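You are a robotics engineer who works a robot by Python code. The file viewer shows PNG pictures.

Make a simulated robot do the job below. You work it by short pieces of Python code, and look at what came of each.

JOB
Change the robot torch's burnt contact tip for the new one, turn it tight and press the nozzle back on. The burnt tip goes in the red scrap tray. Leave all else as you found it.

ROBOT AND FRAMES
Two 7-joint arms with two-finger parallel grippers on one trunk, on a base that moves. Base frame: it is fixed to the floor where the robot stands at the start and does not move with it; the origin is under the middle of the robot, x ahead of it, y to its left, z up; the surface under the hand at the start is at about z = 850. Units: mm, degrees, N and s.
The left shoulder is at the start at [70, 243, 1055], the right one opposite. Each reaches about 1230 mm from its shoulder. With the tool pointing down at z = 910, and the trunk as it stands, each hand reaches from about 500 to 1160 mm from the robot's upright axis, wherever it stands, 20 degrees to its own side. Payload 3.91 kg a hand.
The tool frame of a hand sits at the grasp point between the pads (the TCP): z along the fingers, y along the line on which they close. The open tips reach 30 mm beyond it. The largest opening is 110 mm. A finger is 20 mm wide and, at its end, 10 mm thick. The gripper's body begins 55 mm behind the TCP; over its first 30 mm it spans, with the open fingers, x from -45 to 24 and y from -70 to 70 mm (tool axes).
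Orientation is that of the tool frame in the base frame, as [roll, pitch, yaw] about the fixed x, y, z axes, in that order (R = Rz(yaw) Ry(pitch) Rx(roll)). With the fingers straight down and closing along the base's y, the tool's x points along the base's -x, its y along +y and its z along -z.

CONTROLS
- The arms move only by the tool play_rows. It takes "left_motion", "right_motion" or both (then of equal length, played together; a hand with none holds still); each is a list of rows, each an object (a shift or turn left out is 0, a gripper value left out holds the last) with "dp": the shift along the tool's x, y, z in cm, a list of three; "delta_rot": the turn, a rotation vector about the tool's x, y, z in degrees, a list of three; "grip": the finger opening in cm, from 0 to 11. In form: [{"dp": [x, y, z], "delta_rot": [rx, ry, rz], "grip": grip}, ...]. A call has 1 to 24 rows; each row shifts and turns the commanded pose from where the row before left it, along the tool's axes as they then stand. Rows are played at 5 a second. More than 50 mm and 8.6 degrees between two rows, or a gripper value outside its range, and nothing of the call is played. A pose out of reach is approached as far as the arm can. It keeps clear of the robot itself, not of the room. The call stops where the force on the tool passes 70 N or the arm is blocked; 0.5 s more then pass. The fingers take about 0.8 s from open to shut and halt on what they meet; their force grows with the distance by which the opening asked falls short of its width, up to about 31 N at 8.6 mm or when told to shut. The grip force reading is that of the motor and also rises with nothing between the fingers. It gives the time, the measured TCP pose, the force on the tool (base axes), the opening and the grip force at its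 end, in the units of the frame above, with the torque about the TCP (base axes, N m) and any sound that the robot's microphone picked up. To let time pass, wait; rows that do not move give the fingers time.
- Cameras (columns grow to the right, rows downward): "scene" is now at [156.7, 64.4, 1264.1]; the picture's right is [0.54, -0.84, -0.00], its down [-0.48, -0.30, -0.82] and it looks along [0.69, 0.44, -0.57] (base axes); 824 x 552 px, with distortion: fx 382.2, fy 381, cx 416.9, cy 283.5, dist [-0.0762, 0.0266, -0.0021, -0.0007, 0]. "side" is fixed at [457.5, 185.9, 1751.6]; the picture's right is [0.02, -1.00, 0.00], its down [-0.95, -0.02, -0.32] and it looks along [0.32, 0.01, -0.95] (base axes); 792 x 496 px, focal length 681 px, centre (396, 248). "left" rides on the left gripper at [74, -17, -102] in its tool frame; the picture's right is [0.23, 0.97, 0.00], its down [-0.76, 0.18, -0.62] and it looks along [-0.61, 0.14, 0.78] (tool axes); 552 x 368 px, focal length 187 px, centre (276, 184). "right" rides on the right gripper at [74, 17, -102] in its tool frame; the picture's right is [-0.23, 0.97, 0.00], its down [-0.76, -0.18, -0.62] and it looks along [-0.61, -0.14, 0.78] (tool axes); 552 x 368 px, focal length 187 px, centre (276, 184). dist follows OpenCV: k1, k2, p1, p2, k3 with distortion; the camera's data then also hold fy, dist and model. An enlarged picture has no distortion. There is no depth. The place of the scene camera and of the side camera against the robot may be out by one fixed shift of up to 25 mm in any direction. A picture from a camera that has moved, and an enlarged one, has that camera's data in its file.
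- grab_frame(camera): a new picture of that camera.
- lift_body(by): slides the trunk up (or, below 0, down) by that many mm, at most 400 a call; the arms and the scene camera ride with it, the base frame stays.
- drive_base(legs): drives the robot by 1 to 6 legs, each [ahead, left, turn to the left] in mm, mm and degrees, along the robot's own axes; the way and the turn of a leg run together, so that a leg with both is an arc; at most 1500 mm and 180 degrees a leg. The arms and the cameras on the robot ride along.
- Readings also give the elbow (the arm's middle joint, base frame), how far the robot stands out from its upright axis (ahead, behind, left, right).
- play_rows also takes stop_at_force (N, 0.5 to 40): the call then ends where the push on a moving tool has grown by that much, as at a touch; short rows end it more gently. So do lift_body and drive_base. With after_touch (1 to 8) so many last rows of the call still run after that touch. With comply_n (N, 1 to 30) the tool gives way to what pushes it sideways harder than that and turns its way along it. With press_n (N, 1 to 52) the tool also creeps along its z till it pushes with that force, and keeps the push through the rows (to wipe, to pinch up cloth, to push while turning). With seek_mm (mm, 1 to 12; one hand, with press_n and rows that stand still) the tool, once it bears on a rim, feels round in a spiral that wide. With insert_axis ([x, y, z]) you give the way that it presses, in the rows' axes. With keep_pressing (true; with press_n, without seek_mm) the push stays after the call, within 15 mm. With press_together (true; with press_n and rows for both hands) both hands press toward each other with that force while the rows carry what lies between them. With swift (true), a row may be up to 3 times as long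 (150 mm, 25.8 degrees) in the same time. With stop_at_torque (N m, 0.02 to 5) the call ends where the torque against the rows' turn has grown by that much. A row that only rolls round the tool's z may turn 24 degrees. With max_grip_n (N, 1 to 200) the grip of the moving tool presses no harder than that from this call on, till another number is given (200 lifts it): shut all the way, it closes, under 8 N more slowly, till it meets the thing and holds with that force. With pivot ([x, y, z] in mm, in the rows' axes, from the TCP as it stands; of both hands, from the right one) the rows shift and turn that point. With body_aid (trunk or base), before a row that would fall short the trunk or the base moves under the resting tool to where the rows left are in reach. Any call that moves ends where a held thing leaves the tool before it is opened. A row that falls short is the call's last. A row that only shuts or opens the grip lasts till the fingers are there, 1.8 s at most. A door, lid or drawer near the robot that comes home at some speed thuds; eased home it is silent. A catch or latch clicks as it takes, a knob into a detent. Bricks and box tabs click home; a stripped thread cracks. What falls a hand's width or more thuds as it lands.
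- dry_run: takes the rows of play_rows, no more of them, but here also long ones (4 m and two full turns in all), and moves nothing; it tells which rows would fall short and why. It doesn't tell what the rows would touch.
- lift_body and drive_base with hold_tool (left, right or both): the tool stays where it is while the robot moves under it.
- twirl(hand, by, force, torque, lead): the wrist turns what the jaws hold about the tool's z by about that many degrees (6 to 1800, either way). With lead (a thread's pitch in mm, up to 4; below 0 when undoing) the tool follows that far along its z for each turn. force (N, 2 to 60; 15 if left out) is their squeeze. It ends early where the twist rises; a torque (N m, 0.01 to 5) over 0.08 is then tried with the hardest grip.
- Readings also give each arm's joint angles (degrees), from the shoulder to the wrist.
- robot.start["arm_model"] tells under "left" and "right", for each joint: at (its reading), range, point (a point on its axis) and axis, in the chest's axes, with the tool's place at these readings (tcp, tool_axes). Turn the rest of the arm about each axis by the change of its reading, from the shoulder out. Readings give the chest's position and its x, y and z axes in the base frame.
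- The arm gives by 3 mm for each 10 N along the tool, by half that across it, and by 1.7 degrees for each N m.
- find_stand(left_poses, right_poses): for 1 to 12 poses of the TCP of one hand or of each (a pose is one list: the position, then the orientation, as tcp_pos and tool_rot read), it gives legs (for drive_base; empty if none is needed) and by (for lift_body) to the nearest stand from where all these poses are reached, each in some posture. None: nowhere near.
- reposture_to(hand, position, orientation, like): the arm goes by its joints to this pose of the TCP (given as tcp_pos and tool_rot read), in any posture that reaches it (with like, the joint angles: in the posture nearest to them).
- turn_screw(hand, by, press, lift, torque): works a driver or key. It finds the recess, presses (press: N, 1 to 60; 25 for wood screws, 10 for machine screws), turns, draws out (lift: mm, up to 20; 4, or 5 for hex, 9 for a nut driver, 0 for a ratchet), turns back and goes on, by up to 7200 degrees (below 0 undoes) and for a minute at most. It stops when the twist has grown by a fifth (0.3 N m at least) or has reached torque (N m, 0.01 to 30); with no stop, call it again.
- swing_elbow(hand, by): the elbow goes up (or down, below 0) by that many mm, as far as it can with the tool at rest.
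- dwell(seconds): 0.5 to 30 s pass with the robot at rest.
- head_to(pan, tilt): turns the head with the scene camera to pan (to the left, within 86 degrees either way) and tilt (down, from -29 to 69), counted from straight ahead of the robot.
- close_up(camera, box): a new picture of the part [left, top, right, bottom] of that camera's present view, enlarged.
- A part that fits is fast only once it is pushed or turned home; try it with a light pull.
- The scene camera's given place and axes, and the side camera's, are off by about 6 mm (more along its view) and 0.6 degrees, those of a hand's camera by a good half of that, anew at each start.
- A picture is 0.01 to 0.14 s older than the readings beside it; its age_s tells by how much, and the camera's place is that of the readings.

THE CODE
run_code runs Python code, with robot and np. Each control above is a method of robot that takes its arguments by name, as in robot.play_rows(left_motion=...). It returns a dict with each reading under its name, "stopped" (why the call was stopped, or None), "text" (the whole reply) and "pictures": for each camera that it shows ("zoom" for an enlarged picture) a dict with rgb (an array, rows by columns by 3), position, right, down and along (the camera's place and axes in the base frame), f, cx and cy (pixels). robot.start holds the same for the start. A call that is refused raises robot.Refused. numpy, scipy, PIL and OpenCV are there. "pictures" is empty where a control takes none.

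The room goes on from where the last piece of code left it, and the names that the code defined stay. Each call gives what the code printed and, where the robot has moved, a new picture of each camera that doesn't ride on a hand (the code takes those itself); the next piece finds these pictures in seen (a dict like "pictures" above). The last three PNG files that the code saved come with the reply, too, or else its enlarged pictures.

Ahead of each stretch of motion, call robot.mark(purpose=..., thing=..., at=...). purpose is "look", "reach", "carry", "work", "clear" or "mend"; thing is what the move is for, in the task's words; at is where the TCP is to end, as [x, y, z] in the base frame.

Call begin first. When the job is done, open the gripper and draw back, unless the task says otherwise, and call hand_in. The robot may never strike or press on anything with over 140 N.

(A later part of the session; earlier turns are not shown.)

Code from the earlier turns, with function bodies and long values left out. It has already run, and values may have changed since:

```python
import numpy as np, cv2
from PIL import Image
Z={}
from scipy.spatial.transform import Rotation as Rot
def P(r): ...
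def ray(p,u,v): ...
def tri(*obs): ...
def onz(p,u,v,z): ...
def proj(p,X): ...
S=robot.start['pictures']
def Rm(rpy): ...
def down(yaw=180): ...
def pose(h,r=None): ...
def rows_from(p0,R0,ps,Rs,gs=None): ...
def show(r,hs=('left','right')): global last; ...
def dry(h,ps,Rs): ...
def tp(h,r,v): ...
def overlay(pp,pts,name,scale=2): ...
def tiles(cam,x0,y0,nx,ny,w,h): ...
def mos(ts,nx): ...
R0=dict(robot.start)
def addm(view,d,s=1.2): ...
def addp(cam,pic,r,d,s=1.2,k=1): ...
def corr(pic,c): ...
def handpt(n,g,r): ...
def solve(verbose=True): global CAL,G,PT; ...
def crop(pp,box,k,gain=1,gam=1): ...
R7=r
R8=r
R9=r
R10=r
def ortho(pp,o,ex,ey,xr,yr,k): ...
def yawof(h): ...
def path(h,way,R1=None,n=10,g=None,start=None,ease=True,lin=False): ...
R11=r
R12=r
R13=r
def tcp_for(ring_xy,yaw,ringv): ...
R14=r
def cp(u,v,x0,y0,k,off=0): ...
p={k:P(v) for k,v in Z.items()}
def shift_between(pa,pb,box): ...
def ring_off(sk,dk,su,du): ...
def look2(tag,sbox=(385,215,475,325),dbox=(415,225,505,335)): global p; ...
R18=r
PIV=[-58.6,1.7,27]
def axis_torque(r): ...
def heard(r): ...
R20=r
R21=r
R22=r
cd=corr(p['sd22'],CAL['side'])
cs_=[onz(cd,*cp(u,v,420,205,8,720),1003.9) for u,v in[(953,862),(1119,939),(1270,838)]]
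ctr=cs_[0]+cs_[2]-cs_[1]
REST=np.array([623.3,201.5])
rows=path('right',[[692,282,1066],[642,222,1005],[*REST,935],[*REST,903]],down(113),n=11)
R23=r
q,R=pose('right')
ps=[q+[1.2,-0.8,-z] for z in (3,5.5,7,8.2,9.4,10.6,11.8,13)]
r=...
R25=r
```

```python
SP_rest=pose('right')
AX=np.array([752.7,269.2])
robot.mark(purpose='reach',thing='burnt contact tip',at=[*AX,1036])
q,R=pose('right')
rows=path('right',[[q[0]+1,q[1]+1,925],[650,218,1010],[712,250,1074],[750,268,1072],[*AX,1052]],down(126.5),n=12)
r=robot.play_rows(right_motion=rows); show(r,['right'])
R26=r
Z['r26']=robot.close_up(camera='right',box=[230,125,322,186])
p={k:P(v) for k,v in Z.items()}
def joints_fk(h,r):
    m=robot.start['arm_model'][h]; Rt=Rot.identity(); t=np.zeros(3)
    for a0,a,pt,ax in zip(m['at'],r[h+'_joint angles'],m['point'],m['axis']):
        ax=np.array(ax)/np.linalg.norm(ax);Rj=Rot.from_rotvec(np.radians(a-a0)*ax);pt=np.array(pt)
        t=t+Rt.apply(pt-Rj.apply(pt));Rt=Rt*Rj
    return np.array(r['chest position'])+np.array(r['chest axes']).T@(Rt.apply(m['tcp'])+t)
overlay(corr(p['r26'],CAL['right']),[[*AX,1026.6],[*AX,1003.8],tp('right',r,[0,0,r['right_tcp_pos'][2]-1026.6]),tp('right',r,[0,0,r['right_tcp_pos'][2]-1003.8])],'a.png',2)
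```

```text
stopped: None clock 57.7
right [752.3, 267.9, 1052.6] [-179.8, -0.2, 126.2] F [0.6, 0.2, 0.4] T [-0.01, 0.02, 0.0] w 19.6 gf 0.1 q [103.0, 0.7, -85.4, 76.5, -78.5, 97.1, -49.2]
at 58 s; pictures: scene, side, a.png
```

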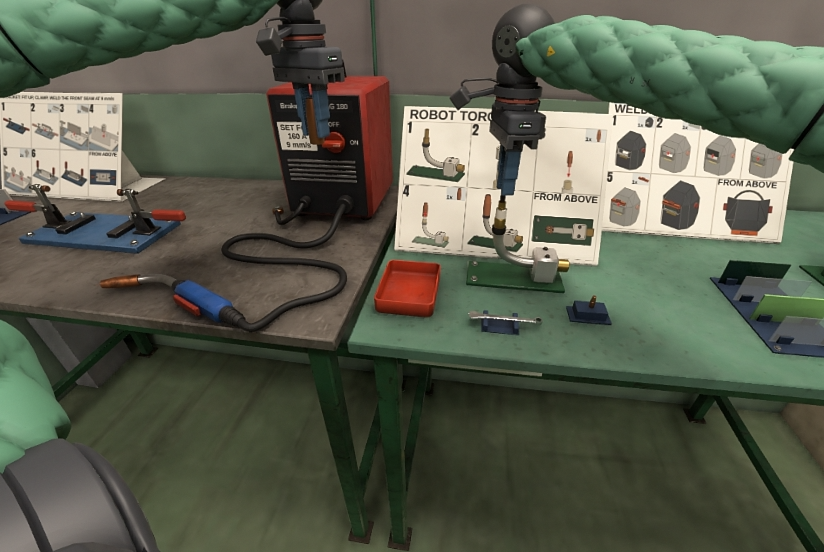

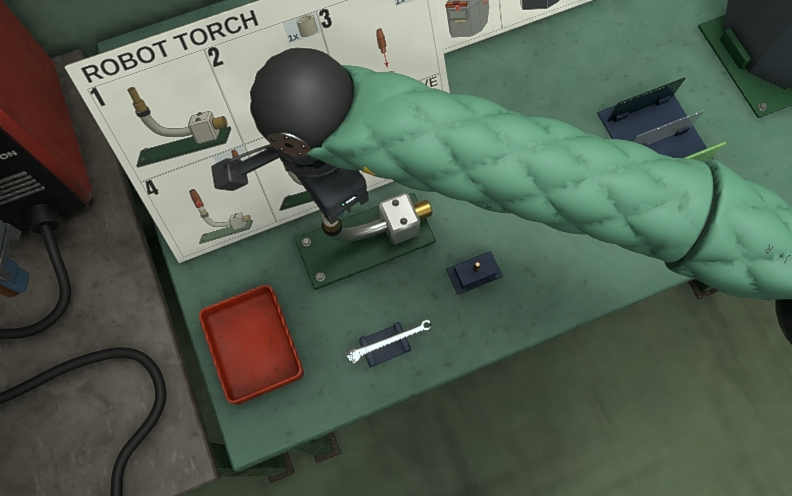

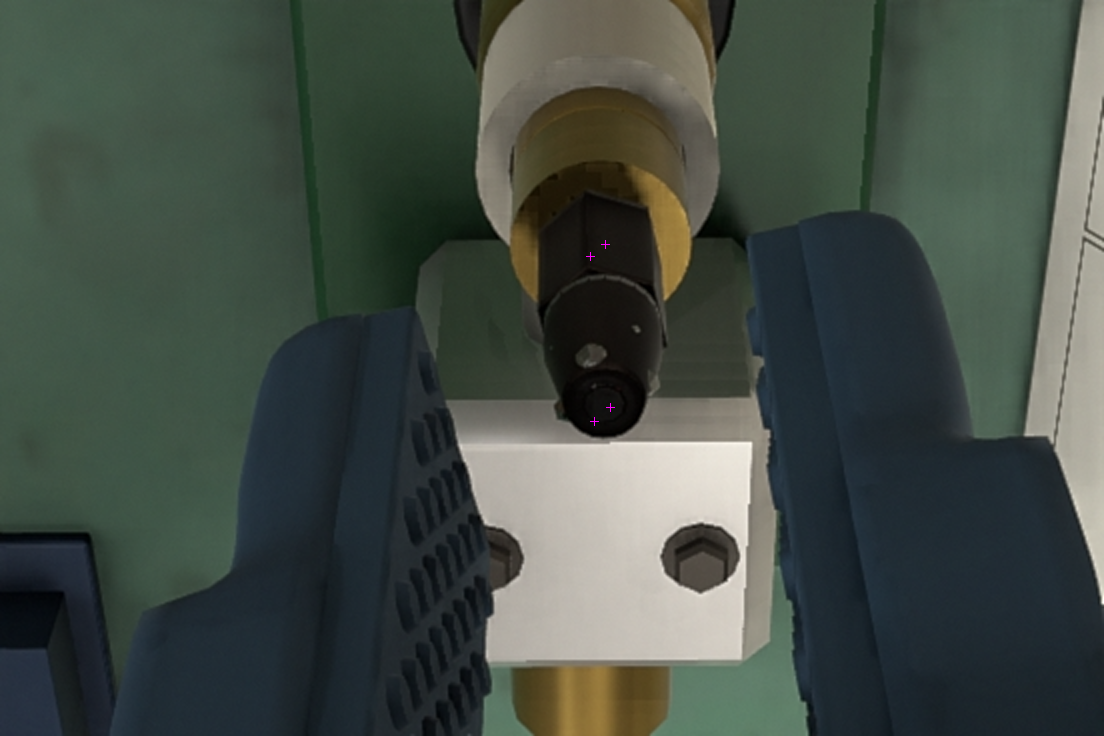

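```python
def in_tool(key,r,u,v,z):
    c=corr(p[key],CAL['right']); o,d=ray(c,u,v); X=o+d*(z-o[2])/d[2]; q,R=pose('right',r); return R.inv().apply(X-q).round(2),X.round(2)
for key,rr,u,v in [('r7',R7,313,209),('r8',R8,313.5,269.5),('r9',R9,304,273),('r10',R10,304,268.5),('r26',R26,302,201.5)]:
    print(key,in_tool(key,rr,u,v,1026.5))
q,R=pose('right'); t=in_tool('r26',R26,302,201.5,1026.6)[1]
rows=path('right',[[t[0],t[1],1045],[t[0],t[1],1035.8]],down(126.5),n=3,g=(2.0,1.5))
r=robot.play_rows(right_motion=rows); show(r,['right']); R27=r
Z['r27']=robot.close_up(camera='right',box=[230,125,322,186]); p={k:P(v) for k,v in Z.items()}
overlay(corr(p['r27'],CAL['right']),[tp('right',r,[0,0,r['right_tcp_pos'][2]-1026.6]),tp('right',r,[0,0,r['right_tcp_pos'][2]-1003.8])],'a.png',2)
```

```text
r7 (array([-2.31,  1.  , 43.1 ]), array([ 752.69,  268.87, 1026.5 ]))
r8 (array([-0.54,  2.35, 11.  ]), array([ 753.45,  270.06, 1026.5 ]))
r9 (array([1.69, 0.06, 9.7 ]), array([ 752.26,  269.44, 1026.5 ]))
r10 (array([1.05, 0.64, 9.4 ]), array([ 753.29,  270.64, 1026.5 ]))
r26 (array([ 1.06,  0.89, 26.1 ]), array([ 752.26,  269.3 , 1026.5 ]))
stopped: None clock 58.7
right [753.4, 269.5, 1035.6] [179.8, -0.1, 126.8] F [0.3, -0.6, -0.2] T [-0.01, -0.02, -0.02] w 15.0 gf 0.0 q [102.2, 0.9, -86.0, 77.3, -79.5, 96.0, -49.3]
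at 59 s; pictures: scene, side, a.png
```

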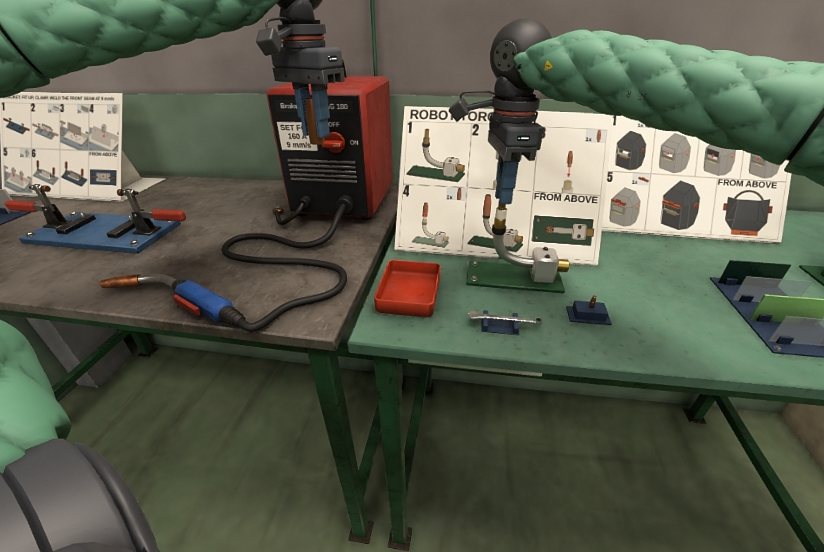

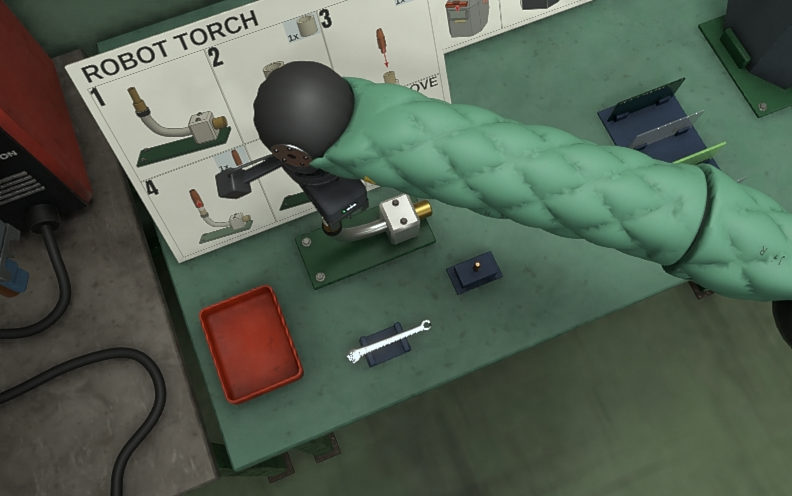

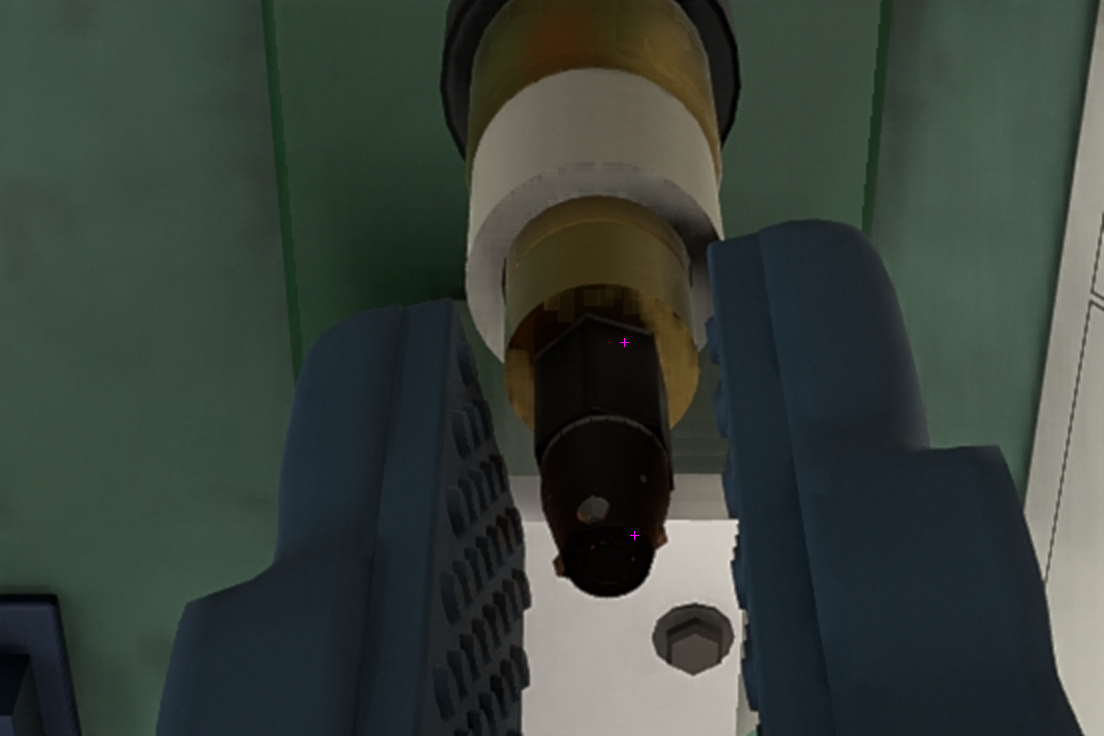

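```python
def cam_in_tool(pic,r,h='right'):
    q,R=pose(h,r); return R.inv().apply(pic['position']-q),[R.inv().apply(pic[k]) for k in('right','down','along')]
for key,rr in [('r7',R7),('r8',R8),('r9',R9),('r10',R10),('r11',R11),('r26',R26),('r27',R27)]:
    c=cam_in_tool(p[key],rr); print(key,c[0].round(2),np.round(c[1][2],4))
print(robot.start['text'][:0])
c0=cam_in_tool(S['right'],R0); print(c0)
g=robot.grab_frame(camera='right'); print(g.keys()); print(g['text'])
```

```text
r7 [  74.1    16.59 -103.17] [-0.6083 -0.139   0.7814]
r8 [  72.51   18.46 -100.6 ] [-0.6062 -0.1411  0.7827]
r9 [  74.41   17.31 -100.66] [-0.6073 -0.1418  0.7816]
r10 [  73.02   17.52 -101.47] [-0.6052 -0.1397  0.7837]
r11 [  73.95   17.76 -101.34] [-0.6077 -0.1374  0.7823]
r26 [  74.     18.23 -101.01] [-0.6065 -0.1421  0.7823]
r27 [  72.84   15.75 -102.12] [-0.6074 -0.1422  0.7815]

(array([  74.2       ,   17.64803268, -100.86221762]), [array([-0.2276    ,  0.97370105, -0.00139886]), array([-0.7618    , -0.17887465, -0.6226794 ]), array([-0.6065    , -0.14066944,  0.7824958 ])])
dict_keys(['stopped', 'text', 'taken', 'pictures'])
taken
at 59 s; pictures: none, as the robot has not moved
```

```python
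cc=[cam_in_tool(p[k],rr) for k,rr in [('r7',R7),('r8',R8),('r9',R9),('r10',R10),('r11',R11),('r12',R12),('r13',R13),('r14',R14),('r18',R18),('r20',R20),('r21',R21),('r22',R22),('r23',R23),('r25',R25),('r26',R26),('r27',R27)]]
HC=dict(position=np.mean([c[0] for c in cc],0),right=np.mean([c[1][0] for c in cc],0),down=np.mean([c[1][1] for c in cc],0),along=np.mean([c[1][2] for c in cc],0)); print(HC)
def hcam(pic):
    q=dict(pic);q.update(HC);return corr(q,CAL['right'])
def ht(key,u,v,zt):
    o,d=ray(hcam(p[key]),u,v); return (o+d*(zt-o[2])/d[2]).round(2)
for key,rr,u,v in [('r7',R7,313,209),('r8',R8,313.5,269.5),('r9',R9,304,273),('r10',R10,304,268.5),('r26',R26,302,201.5),('r27',R27,304,281)]:
    q,R=pose('right',rr); t=ht(key,u,v,q[2]-1026.5); print(key,t,(q+R.apply(t)).round(1))
```

```text
{'position': array([  73.63197319,   17.50432056, -101.47307852]), 'right': array([-2.27313040e-01,  9.73838116e-01,  4.23770710e-05]), 'down': array([-0.76187405, -0.17781312, -0.62283428]), 'along': array([-0.60654081, -0.14161339,  0.78234146])}
r7 [-1.5   1.66 43.1 ] [ 752.4  269.9 1026.5]
r8 [-0.09  1.22 11.  ] [ 752.4  269.4 1026.5]
r9 [0.55 0.19 9.7 ] [ 753.3  268.9 1026.5]
r10 [1.36 0.36 9.4 ] [ 753.1  270.3 1026.5]
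r26 [ 0.43  0.21 26.1 ] [ 752.1  268.4 1026.5]
r27 [-0.15  0.03  9.1 ] [ 753.5  269.4 1026.5]
at 59 s; pictures: none, as the robot has not moved
```

```python
robot.mark(purpose='work',thing='burnt contact tip',at=[753,269.3,1041])
def extra(r): return [l for l in r['text'].split('\n') if not l.startswith(('left_','right_','chest','trunk','robot x','stands','head pan','clock'))]
r=robot.twirl(hand='right',by=-1800,force=15,lead=-1.0); show(r,['right']); print(extra(r)); R28=r
Z['r28']=robot.close_up(camera='right',box=[230,125,322,186])
Z['s28']=robot.close_up(camera='scene',box=[430,150,568,242])
```

```text
stopped: None clock 124.1
right [751.2, 269.5, 1040.9] [-179.9, -0.1, -132.9] F [-0.6, -0.6, 0.1] T [-0.03, -0.05, -0.03] w 14.9 gf 0.1 q [98.0, 0.1, -79.8, 77.1, -84.9, 101.3, -148.9]
['fingers rolled: -1000.0', 'strokes: 7']
at 124 s; pictures: scene, side, 166_zoom.png, 167_zoom.png
```

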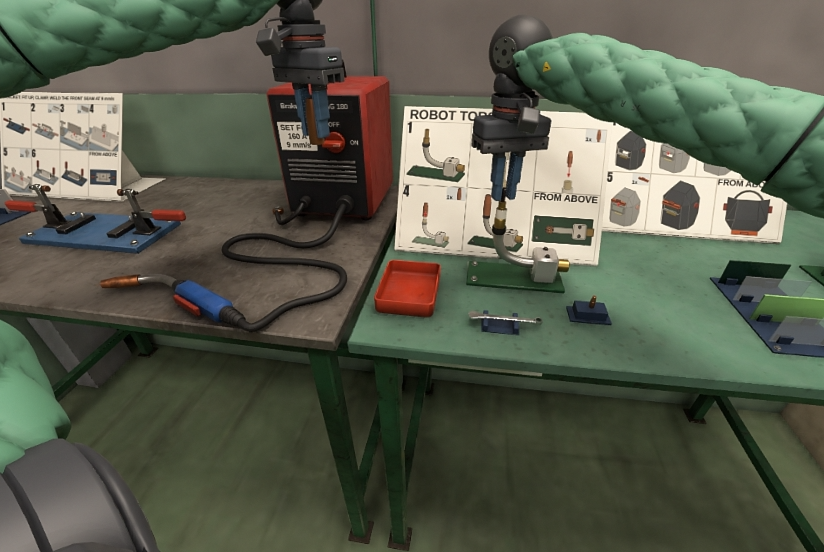

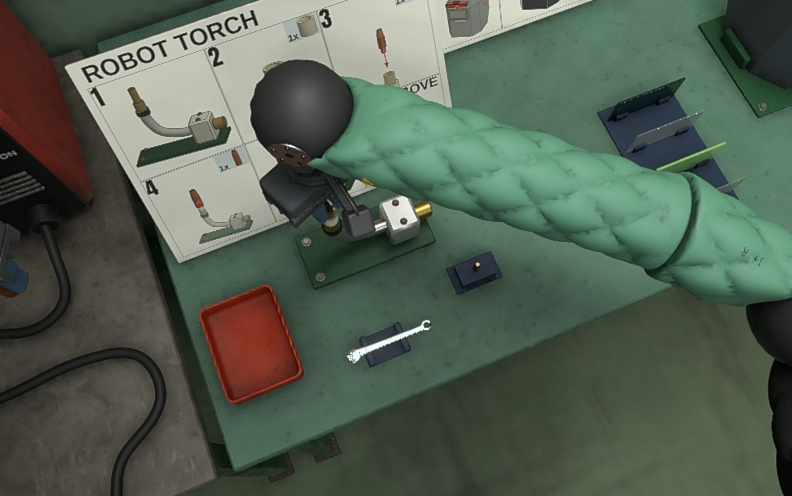

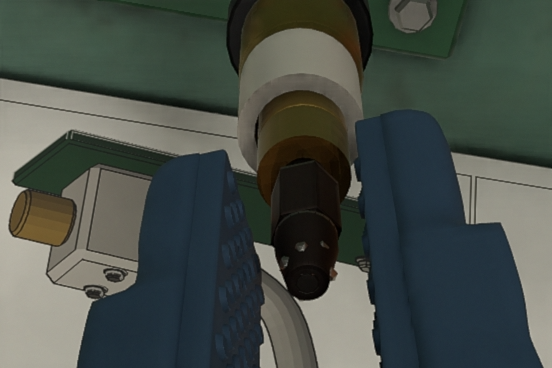

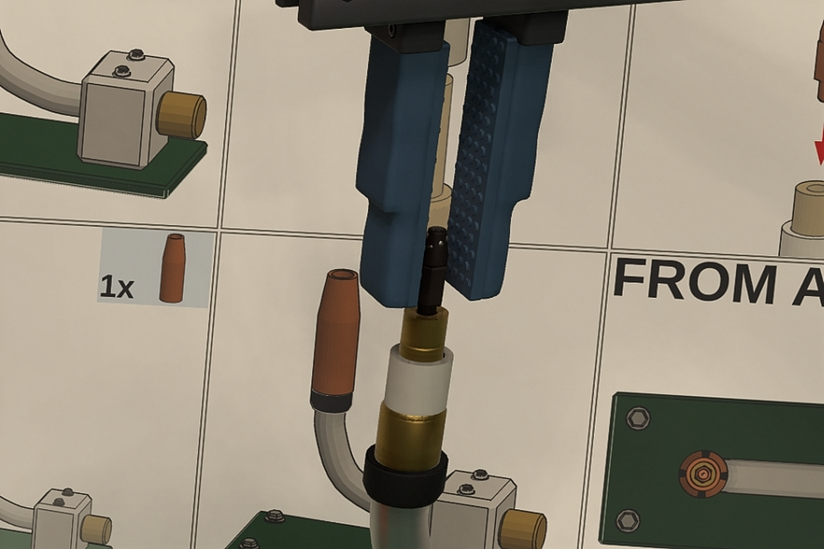

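```python
p={k:P(v) for k,v in Z.items()}
sh,_=shift_between(p['s14'],p['s28'],(365,420,470,515));print(sh)
Image.fromarray(np.hstack([crop(p['s28'],(385,215,475,335),7,1.3,0.6),crop(p['r28'],(240,130,380,310),14/3,1.3,0.6)[:840]])).save('a.png')
```

```text
[-1.86691982 -1.93207876]
at 124 s; pictures: a.png
```

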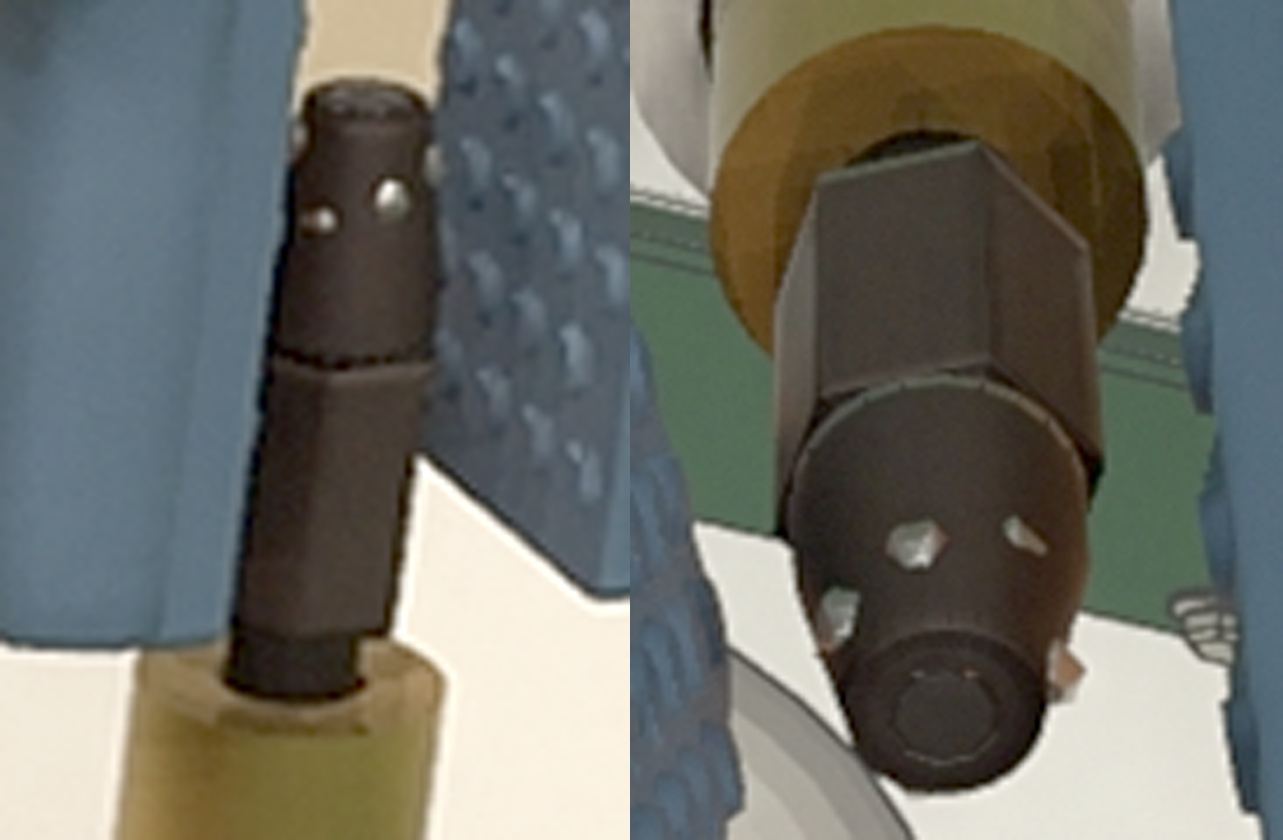

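```python
t=ht('r28',307.5,283,11.7);print(t, ht('r28',240+(927-630)/4.667,130+215/4.667,37.1))
robot.mark(purpose='work',thing='burnt contact tip',at=[752.7,269.3,1043])
r=robot.play_rows(right_motion=[{'dp':[t[0]*0.08,(t[1]-0.2)*0.08,0.12]}]); show(r,['right'])
r=robot.twirl(hand='right',by=-1800,force=15,lead=-1.0); show(r,['right']); print(extra(r)); R29=r
Z['r29']=robot.close_up(camera='right',box=[230,125,322,186])
Z['s29']=robot.close_up(camera='scene',box=[430,150,568,242])
```

```text
[-2.29  0.03 11.7 ] [-2.1   0.07 37.1 ]
stopped: None clock 124.8
right [752.1, 270.8, 1037.9] [-179.9, -0.1, -132.9] F [0.5, 0.5, -0.6] T [-0.01, -0.02, -0.02] w 14.9 gf 0.1 q [97.9, 0.0, -79.9, 76.9, -85.0, 101.3, -149.0]
stopped: it has come off its thread and is still held clock 174.5
right [750.2, 269.8, 1045.2] [-180.0, -0.5, -132.8] F [-0.1, 0.4, 0.3] T [0.0, 0.03, -0.01] w 7.0 gf 25.4 q [98.0, -0.1, -79.3, 76.6, -84.7, 102.2, -149.2]
['fingers rolled: -720.0', 'strokes: 5', 'stopped: it has come off its thread and is still held']
at 175 s; pictures: scene, side, 171_zoom.png, 172_zoom.png
```

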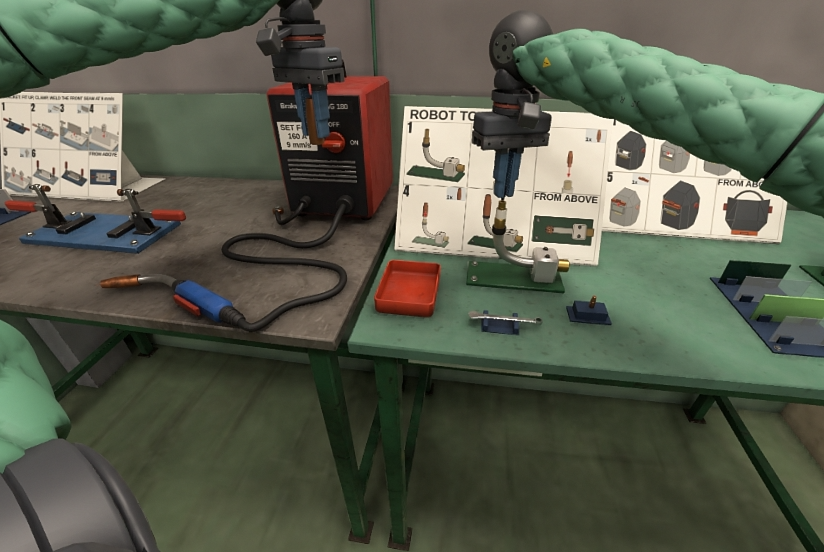

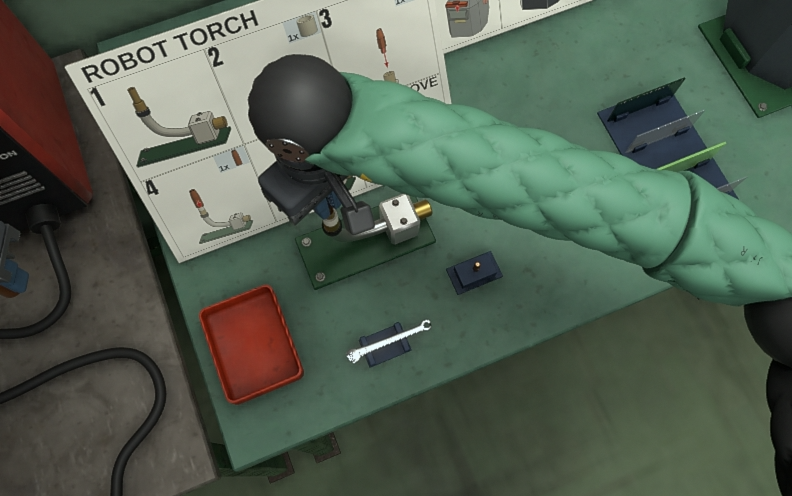

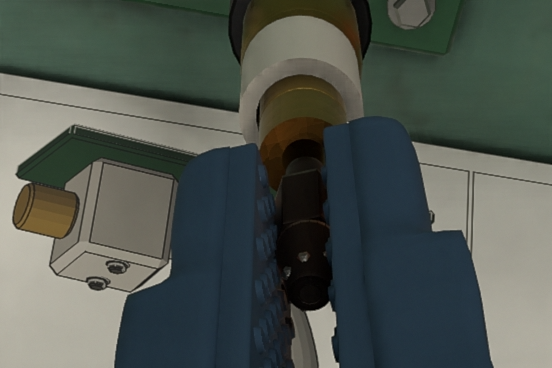

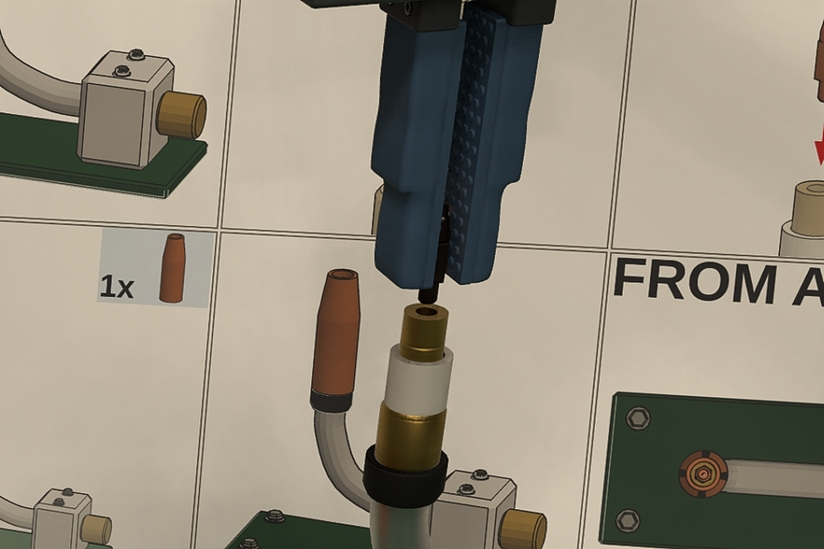

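```python
robot.mark(purpose='carry',thing='burnt contact tip',at=[622,372,893])
q,R=pose('right')
rows=path('right',[[q[0]-2,q[1]+2,1057],[712,303,1058],[650,355,990],[624,371,928],[622,372,893]],down(203),n=11)
r=robot.play_rows(right_motion=rows); show(r,['right']); R30=r
Z['s30']=robot.close_up(camera='scene',box=[340,235,478,327])
Z['sd30']=robot.close_up(camera='side',box=[250,160,382,243])
Z['r30']=robot.close_up(camera='right',box=[184,90,368,213])
```

```text
stopped: None clock 177.1
right [623.9, 371.6, 892.4] [180.0, 0.0, -157.0] F [0.3, -0.2, -0.5] T [-0.02, -0.01, 0.0] w 7.0 gf 24.2 q [93.2, -7.5, -89.4, 85.0, -87.3, 90.0, -110.5]
at 177 s; pictures: scene, side, 175_zoom.png, 176_zoom.png, 177_zoom.png
```

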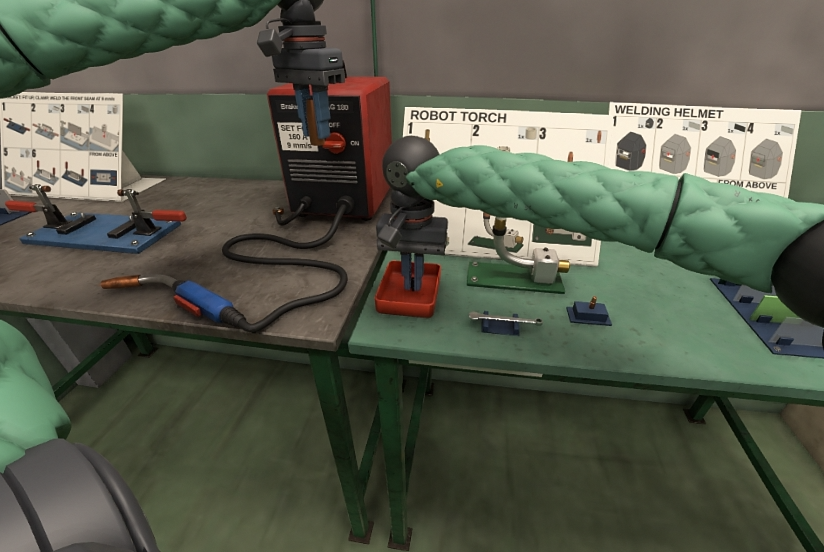

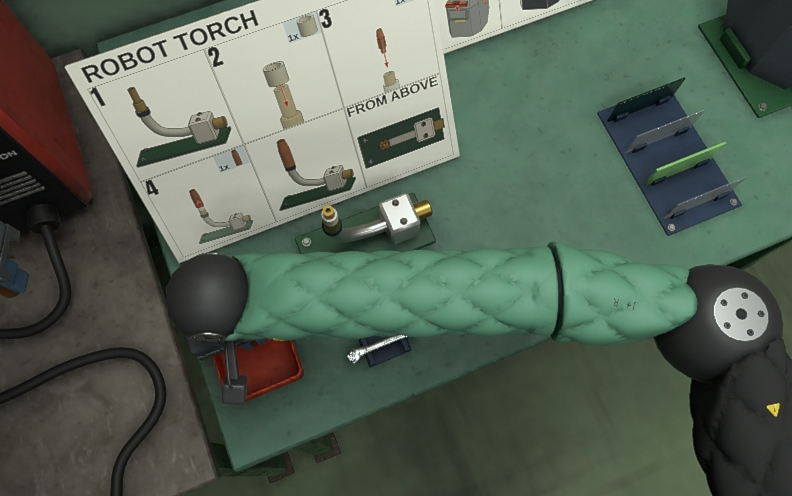

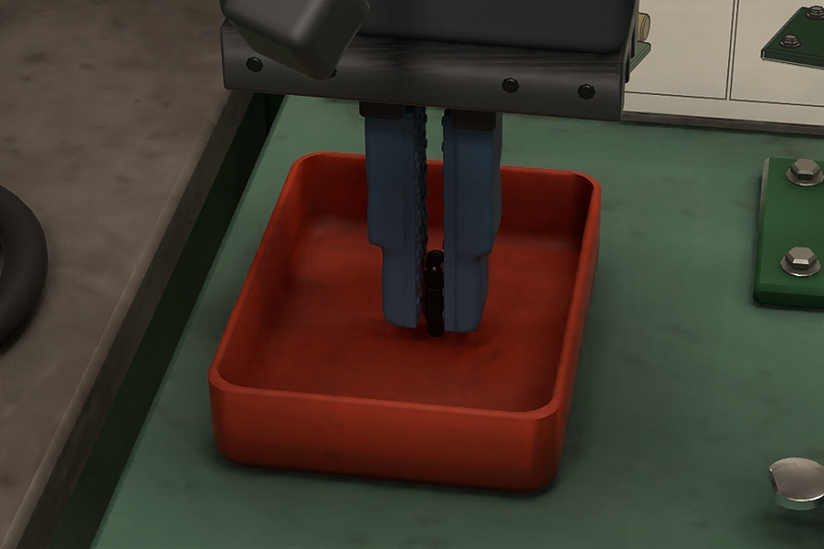

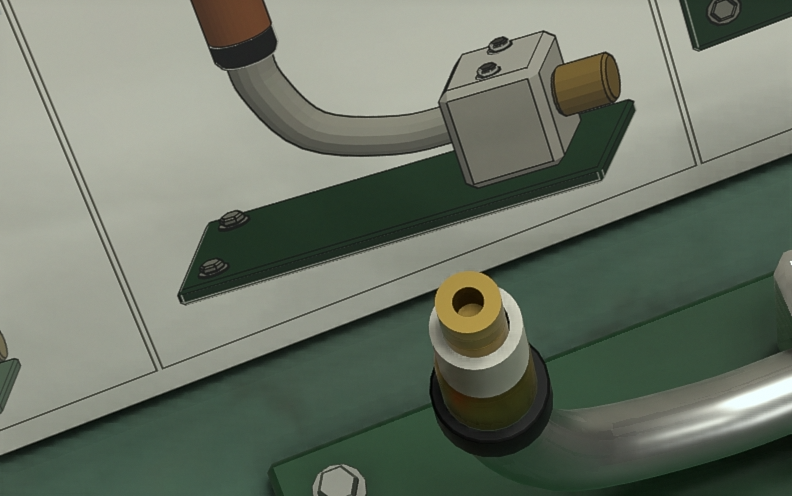

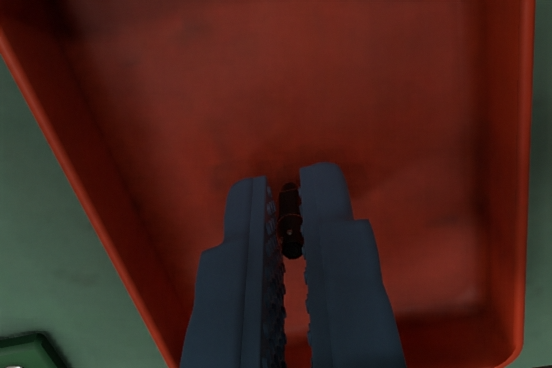

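```python
robot.mark(purpose='clear',thing='burnt contact tip',at=[622,372,925])
r=robot.play_rows(right_motion=[{'grip':2.0}]); show(r,['right']); print(heard(r))
NT=np.array([725.6,82.3])
robot.mark(purpose='reach',thing='new contact tip',at=[*NT,901.5])
q,R=pose('right')
rows=path('right',[[q[0],q[1]-3,925],[635,320,962],[660,220,968],[718,95,952],[*NT,928]],down(203),n=12)
r=robot.play_rows(right_motion=rows); show(r,['right']); print(heard(r)); R31=r
Z['r31']=robot.close_up(camera='right',box=[230,115,322,176])
Z['s31']=robot.close_up(camera='scene',box=[520,250,658,342])
Z['sd31']=robot.close_up(camera='side',box=[170,280,380,412])
```

```text
stopped: None clock 177.7
right [624.0, 372.1, 892.6] [180.0, -0.1, -157.0] F [0.2, 0.6, 0.4] T [0.0, 0.0, -0.03] w 20.1 gf 0.0 q [93.2, -7.6, -89.4, 84.8, -87.2, 90.1, -110.5]
[]
stopped: None clock 180.6
right [725.3, 79.4, 928.1] [179.9, 0.1, -157.0] F [0.4, -0.5, 0.0] T [0.01, 0.04, 0.02] w 20.1 gf 0.1 q [93.8, 21.6, -87.0, 100.6, -86.2, 93.2, -123.8]
[]
at 181 s; pictures: scene, side, 181_zoom.png, 182_zoom.png, 183_zoom.png
```

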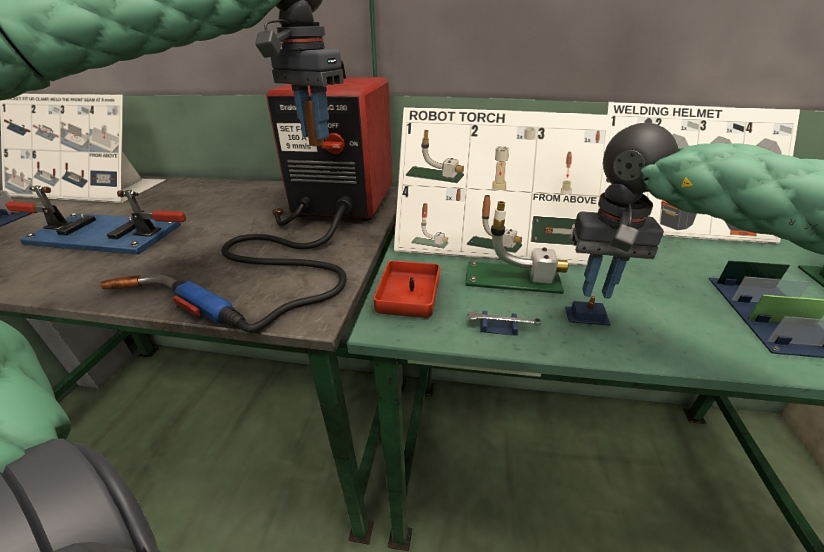

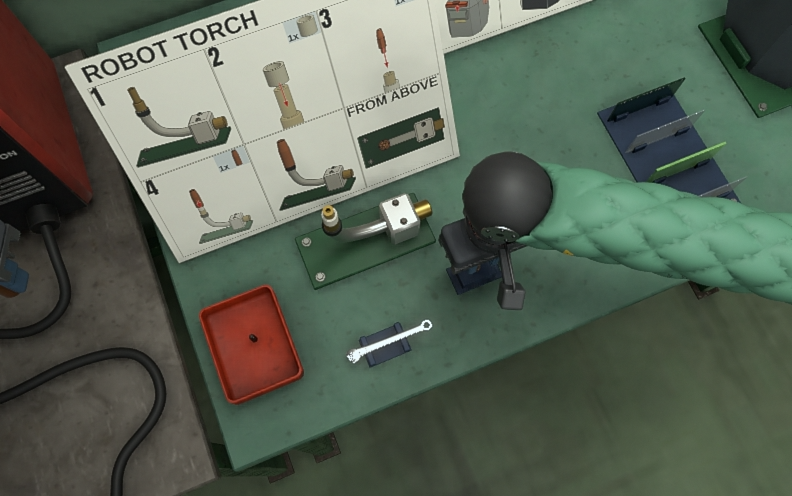

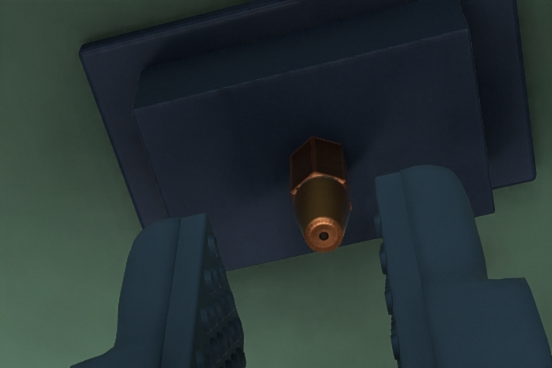

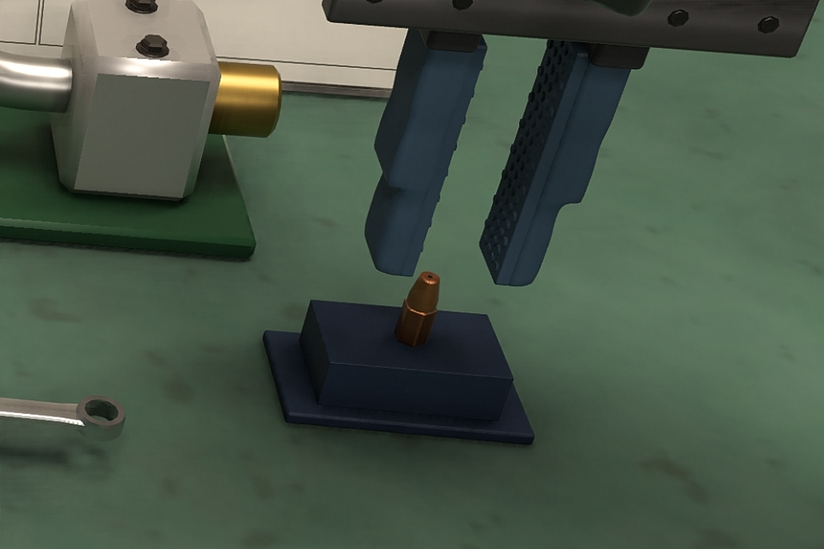

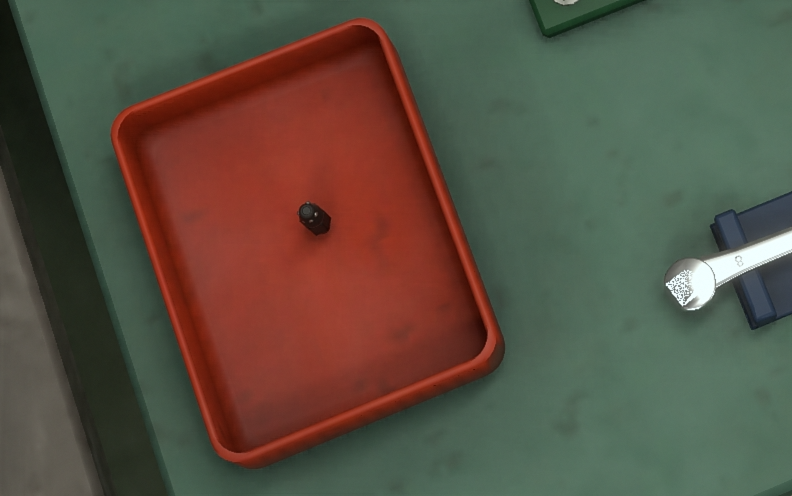

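```python
p={k:P(v) for k,v in Z.items()}
q,R=pose('right')
t=ht('r31',323.5,236,q[2]-892.3); b=[ht('r31',u,v,q[2]-869.8) for u,v in [(290.5,155),(312,137),(343,146)]]
print(t,(q+R.apply(t)).round(1),b,b[0]+b[2]-b[1],np.linalg.norm(b[0]-b[2]))
tt=q+R.apply(t)
rows=path('right',[[tt[0],tt[1],918],[tt[0],tt[1],902]],down(203),n=4,g=(2.0,1.5))
r=robot.play_rows(right_motion=rows); show(r,['right']); R32=r
Z['r32']=robot.close_up(camera='right',box=[230,125,322,186])
Z['s32']=robot.close_up(camera='scene',box=[520,250,658,342])
```

```text
[-1.98  2.83 35.8 ] [726.   82.9 892.3] [array([ 0.16, -1.08, 58.3 ]), array([ 2.25,  2.69, 58.3 ]), array([-0.22,  6.91, 58.3 ])] [-2.31  3.14 58.3 ] 7.999031191338111
stopped: None clock 181.8
right [725.3, 84.3, 901.1] [180.0, 0.0, -157.0] F [-0.1, -0.1, 0.2] T [0.0, -0.02, 0.01] w 14.9 gf 0.0 q [92.5, 21.2, -88.5, 100.4, -87.8, 91.6, -123.7]
at 182 s; pictures: scene, side, 186_zoom.png, 187_zoom.png
```

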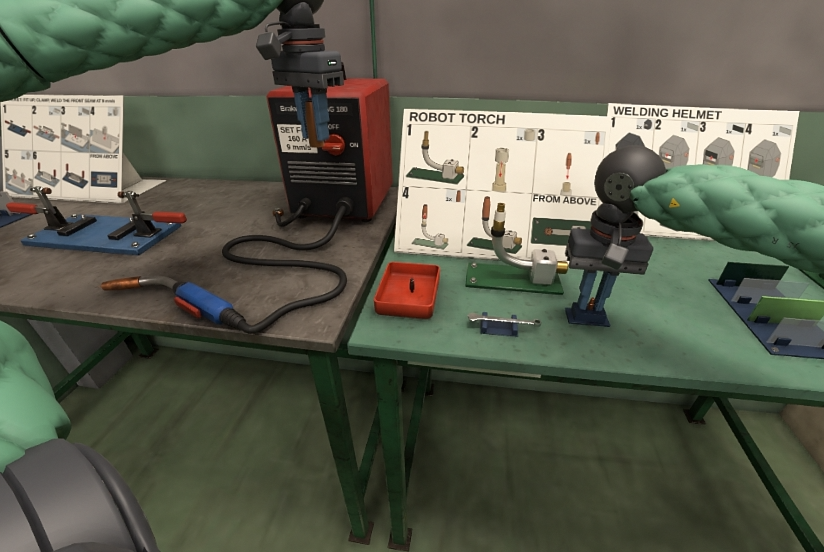

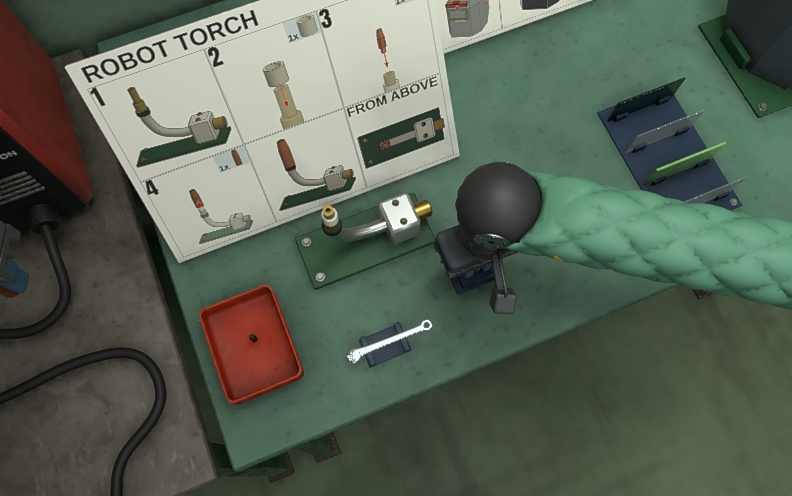

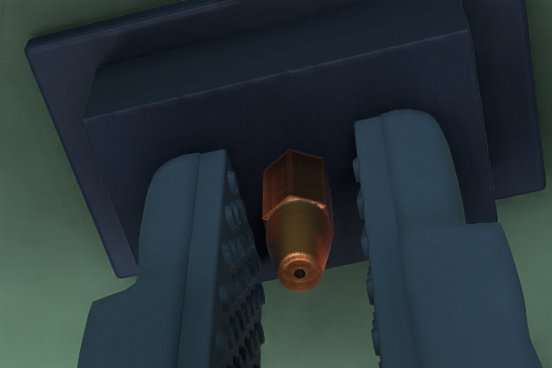

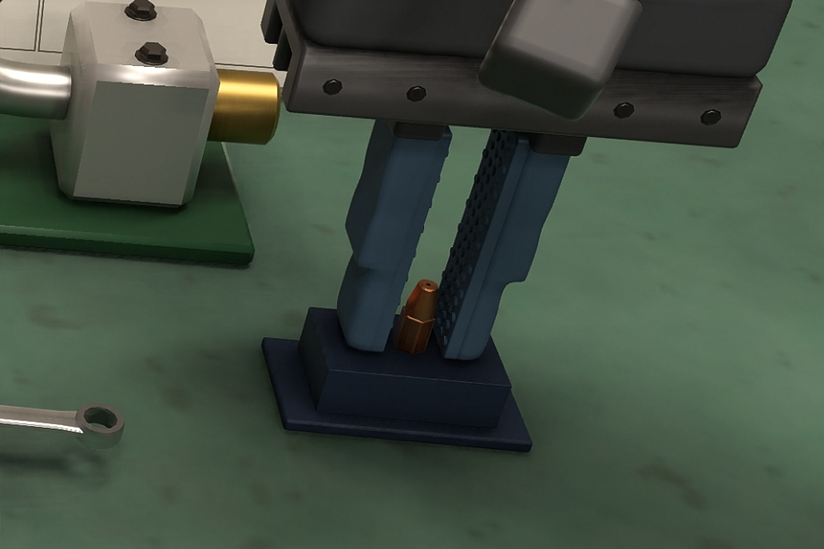

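```python
p={k:P(v) for k,v in Z.items()}
t=ht('r32',300,273,9.2); print(t,ht('r32',300,273,8.4))
r=robot.play_rows(right_motion=[{'dp':[0.03,-0.04,0],'grip':0},{'grip':0},{},{}]); show(r,['right']); print(r.get('right_mean force')); R33=r
Z['r33']=robot.close_up(camera='right',box=[230,125,322,186])
F=np.array(r['right_mean force']); R=pose('right')[1]; Ft=R.inv().apply(F)
robot.mark(purpose='carry',thing='new contact tip',at=[752.7,269.2,1040])
r=robot.play_rows(right_motion=[{'dp':[Ft[0]*0.015,Ft[1]*0.015,-0.2]},{'dp':[0,0,-0.4]},{'dp':[0,0,-0.7]},{'dp':[0,0,-0.9]}],stop_at_force=12); show(r,['right']); print(heard(r)); R34=r
Z['r34']=robot.close_up(camera='right',box=[230,125,322,186])
Z['s34']=robot.close_up(camera='scene',box=[520,250,658,342])
```

```text
[ 0.99 -0.2   9.2 ] [ 1.52 -0.09  8.4 ]
stopped: None clock 182.9
right [725.2, 84.3, 901.1] [-179.9, 0.0, -157.0] F [1.1, 0.4, 1.6] T [-0.02, -0.1, 0.0] w 7.9 gf 31.5 q [92.5, 21.1, -88.6, 100.4, -87.8, 91.6, -123.7]
[1.65, -1.0, 0.62]
stopped: None clock 184.4
right [726.7, 85.1, 923.7] [-179.9, 0.0, -157.0] F [-0.6, 0.2, 0.1] T [0.01, -0.01, -0.01] w 7.9 gf 30.8 q [93.6, 21.1, -87.6, 100.1, -86.4, 92.8, -123.8]
[]
at 184 s; pictures: scene, side, 190_zoom.png, 192_zoom.png, 193_zoom.png
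```

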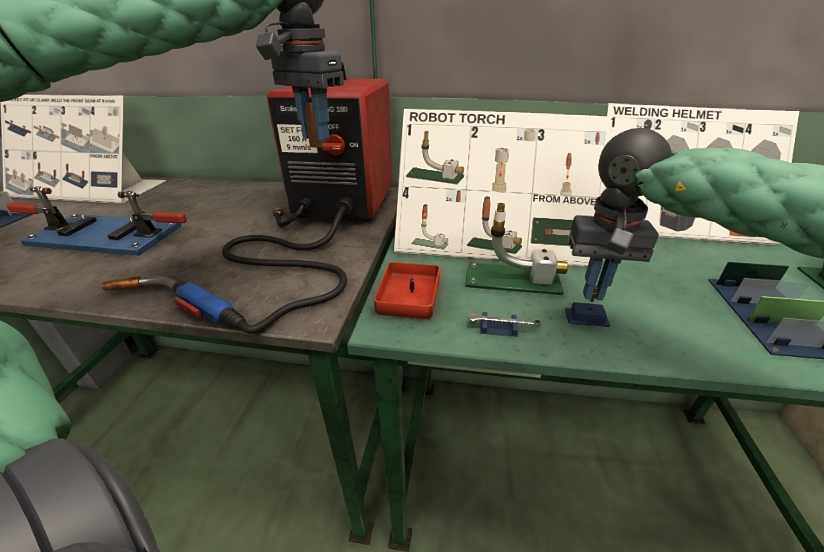

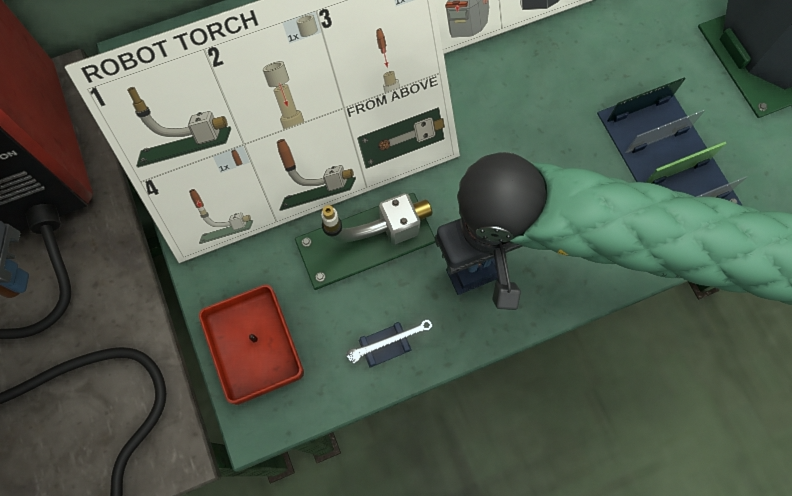

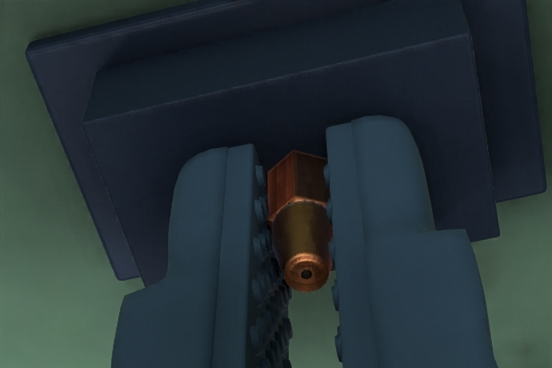

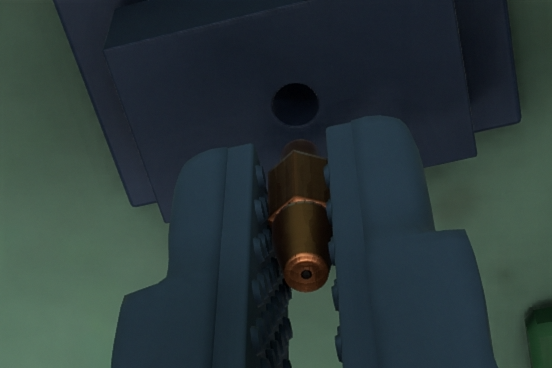

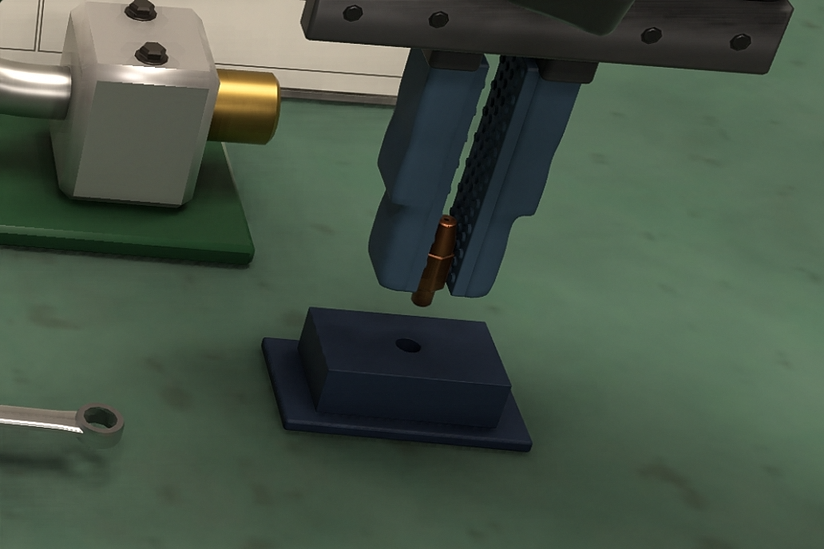

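```python
robot.mark(purpose='carry',thing='new contact tip',at=[753.4,269.5,1040])
rows=path('right',[[733,115,1005],[746,215,1064],[753,266,1062],[753.4,269.3,1046.5]],down(203),n=10)
r=robot.play_rows(right_motion=rows); show(r,['right']); R35=r
Z['r35']=robot.close_up(camera='right',box=[230,125,322,186])
Z['s35']=robot.close_up(camera='scene',box=[430,150,568,242])
p={k:P(v) for k,v in Z.items()}
Image.fromarray(np.hstack([crop(p['s35'],(385,215,475,335),7,1.3,0.6),crop(p['r35'],(240,80,380,260),14/3,1.3,0.6)[:840]])).save('a.png')
```

```text
stopped: None clock 186.9
right [753.3, 268.1, 1046.9] [180.0, 0.1, -157.0] F [0.7, 0.2, 0.2] T [0.01, -0.01, 0.03] w 7.9 gf 30.9 q [101.1, 0.7, -83.8, 76.9, -81.1, 98.1, -125.5]
at 187 s; pictures: scene, side, a.png
```

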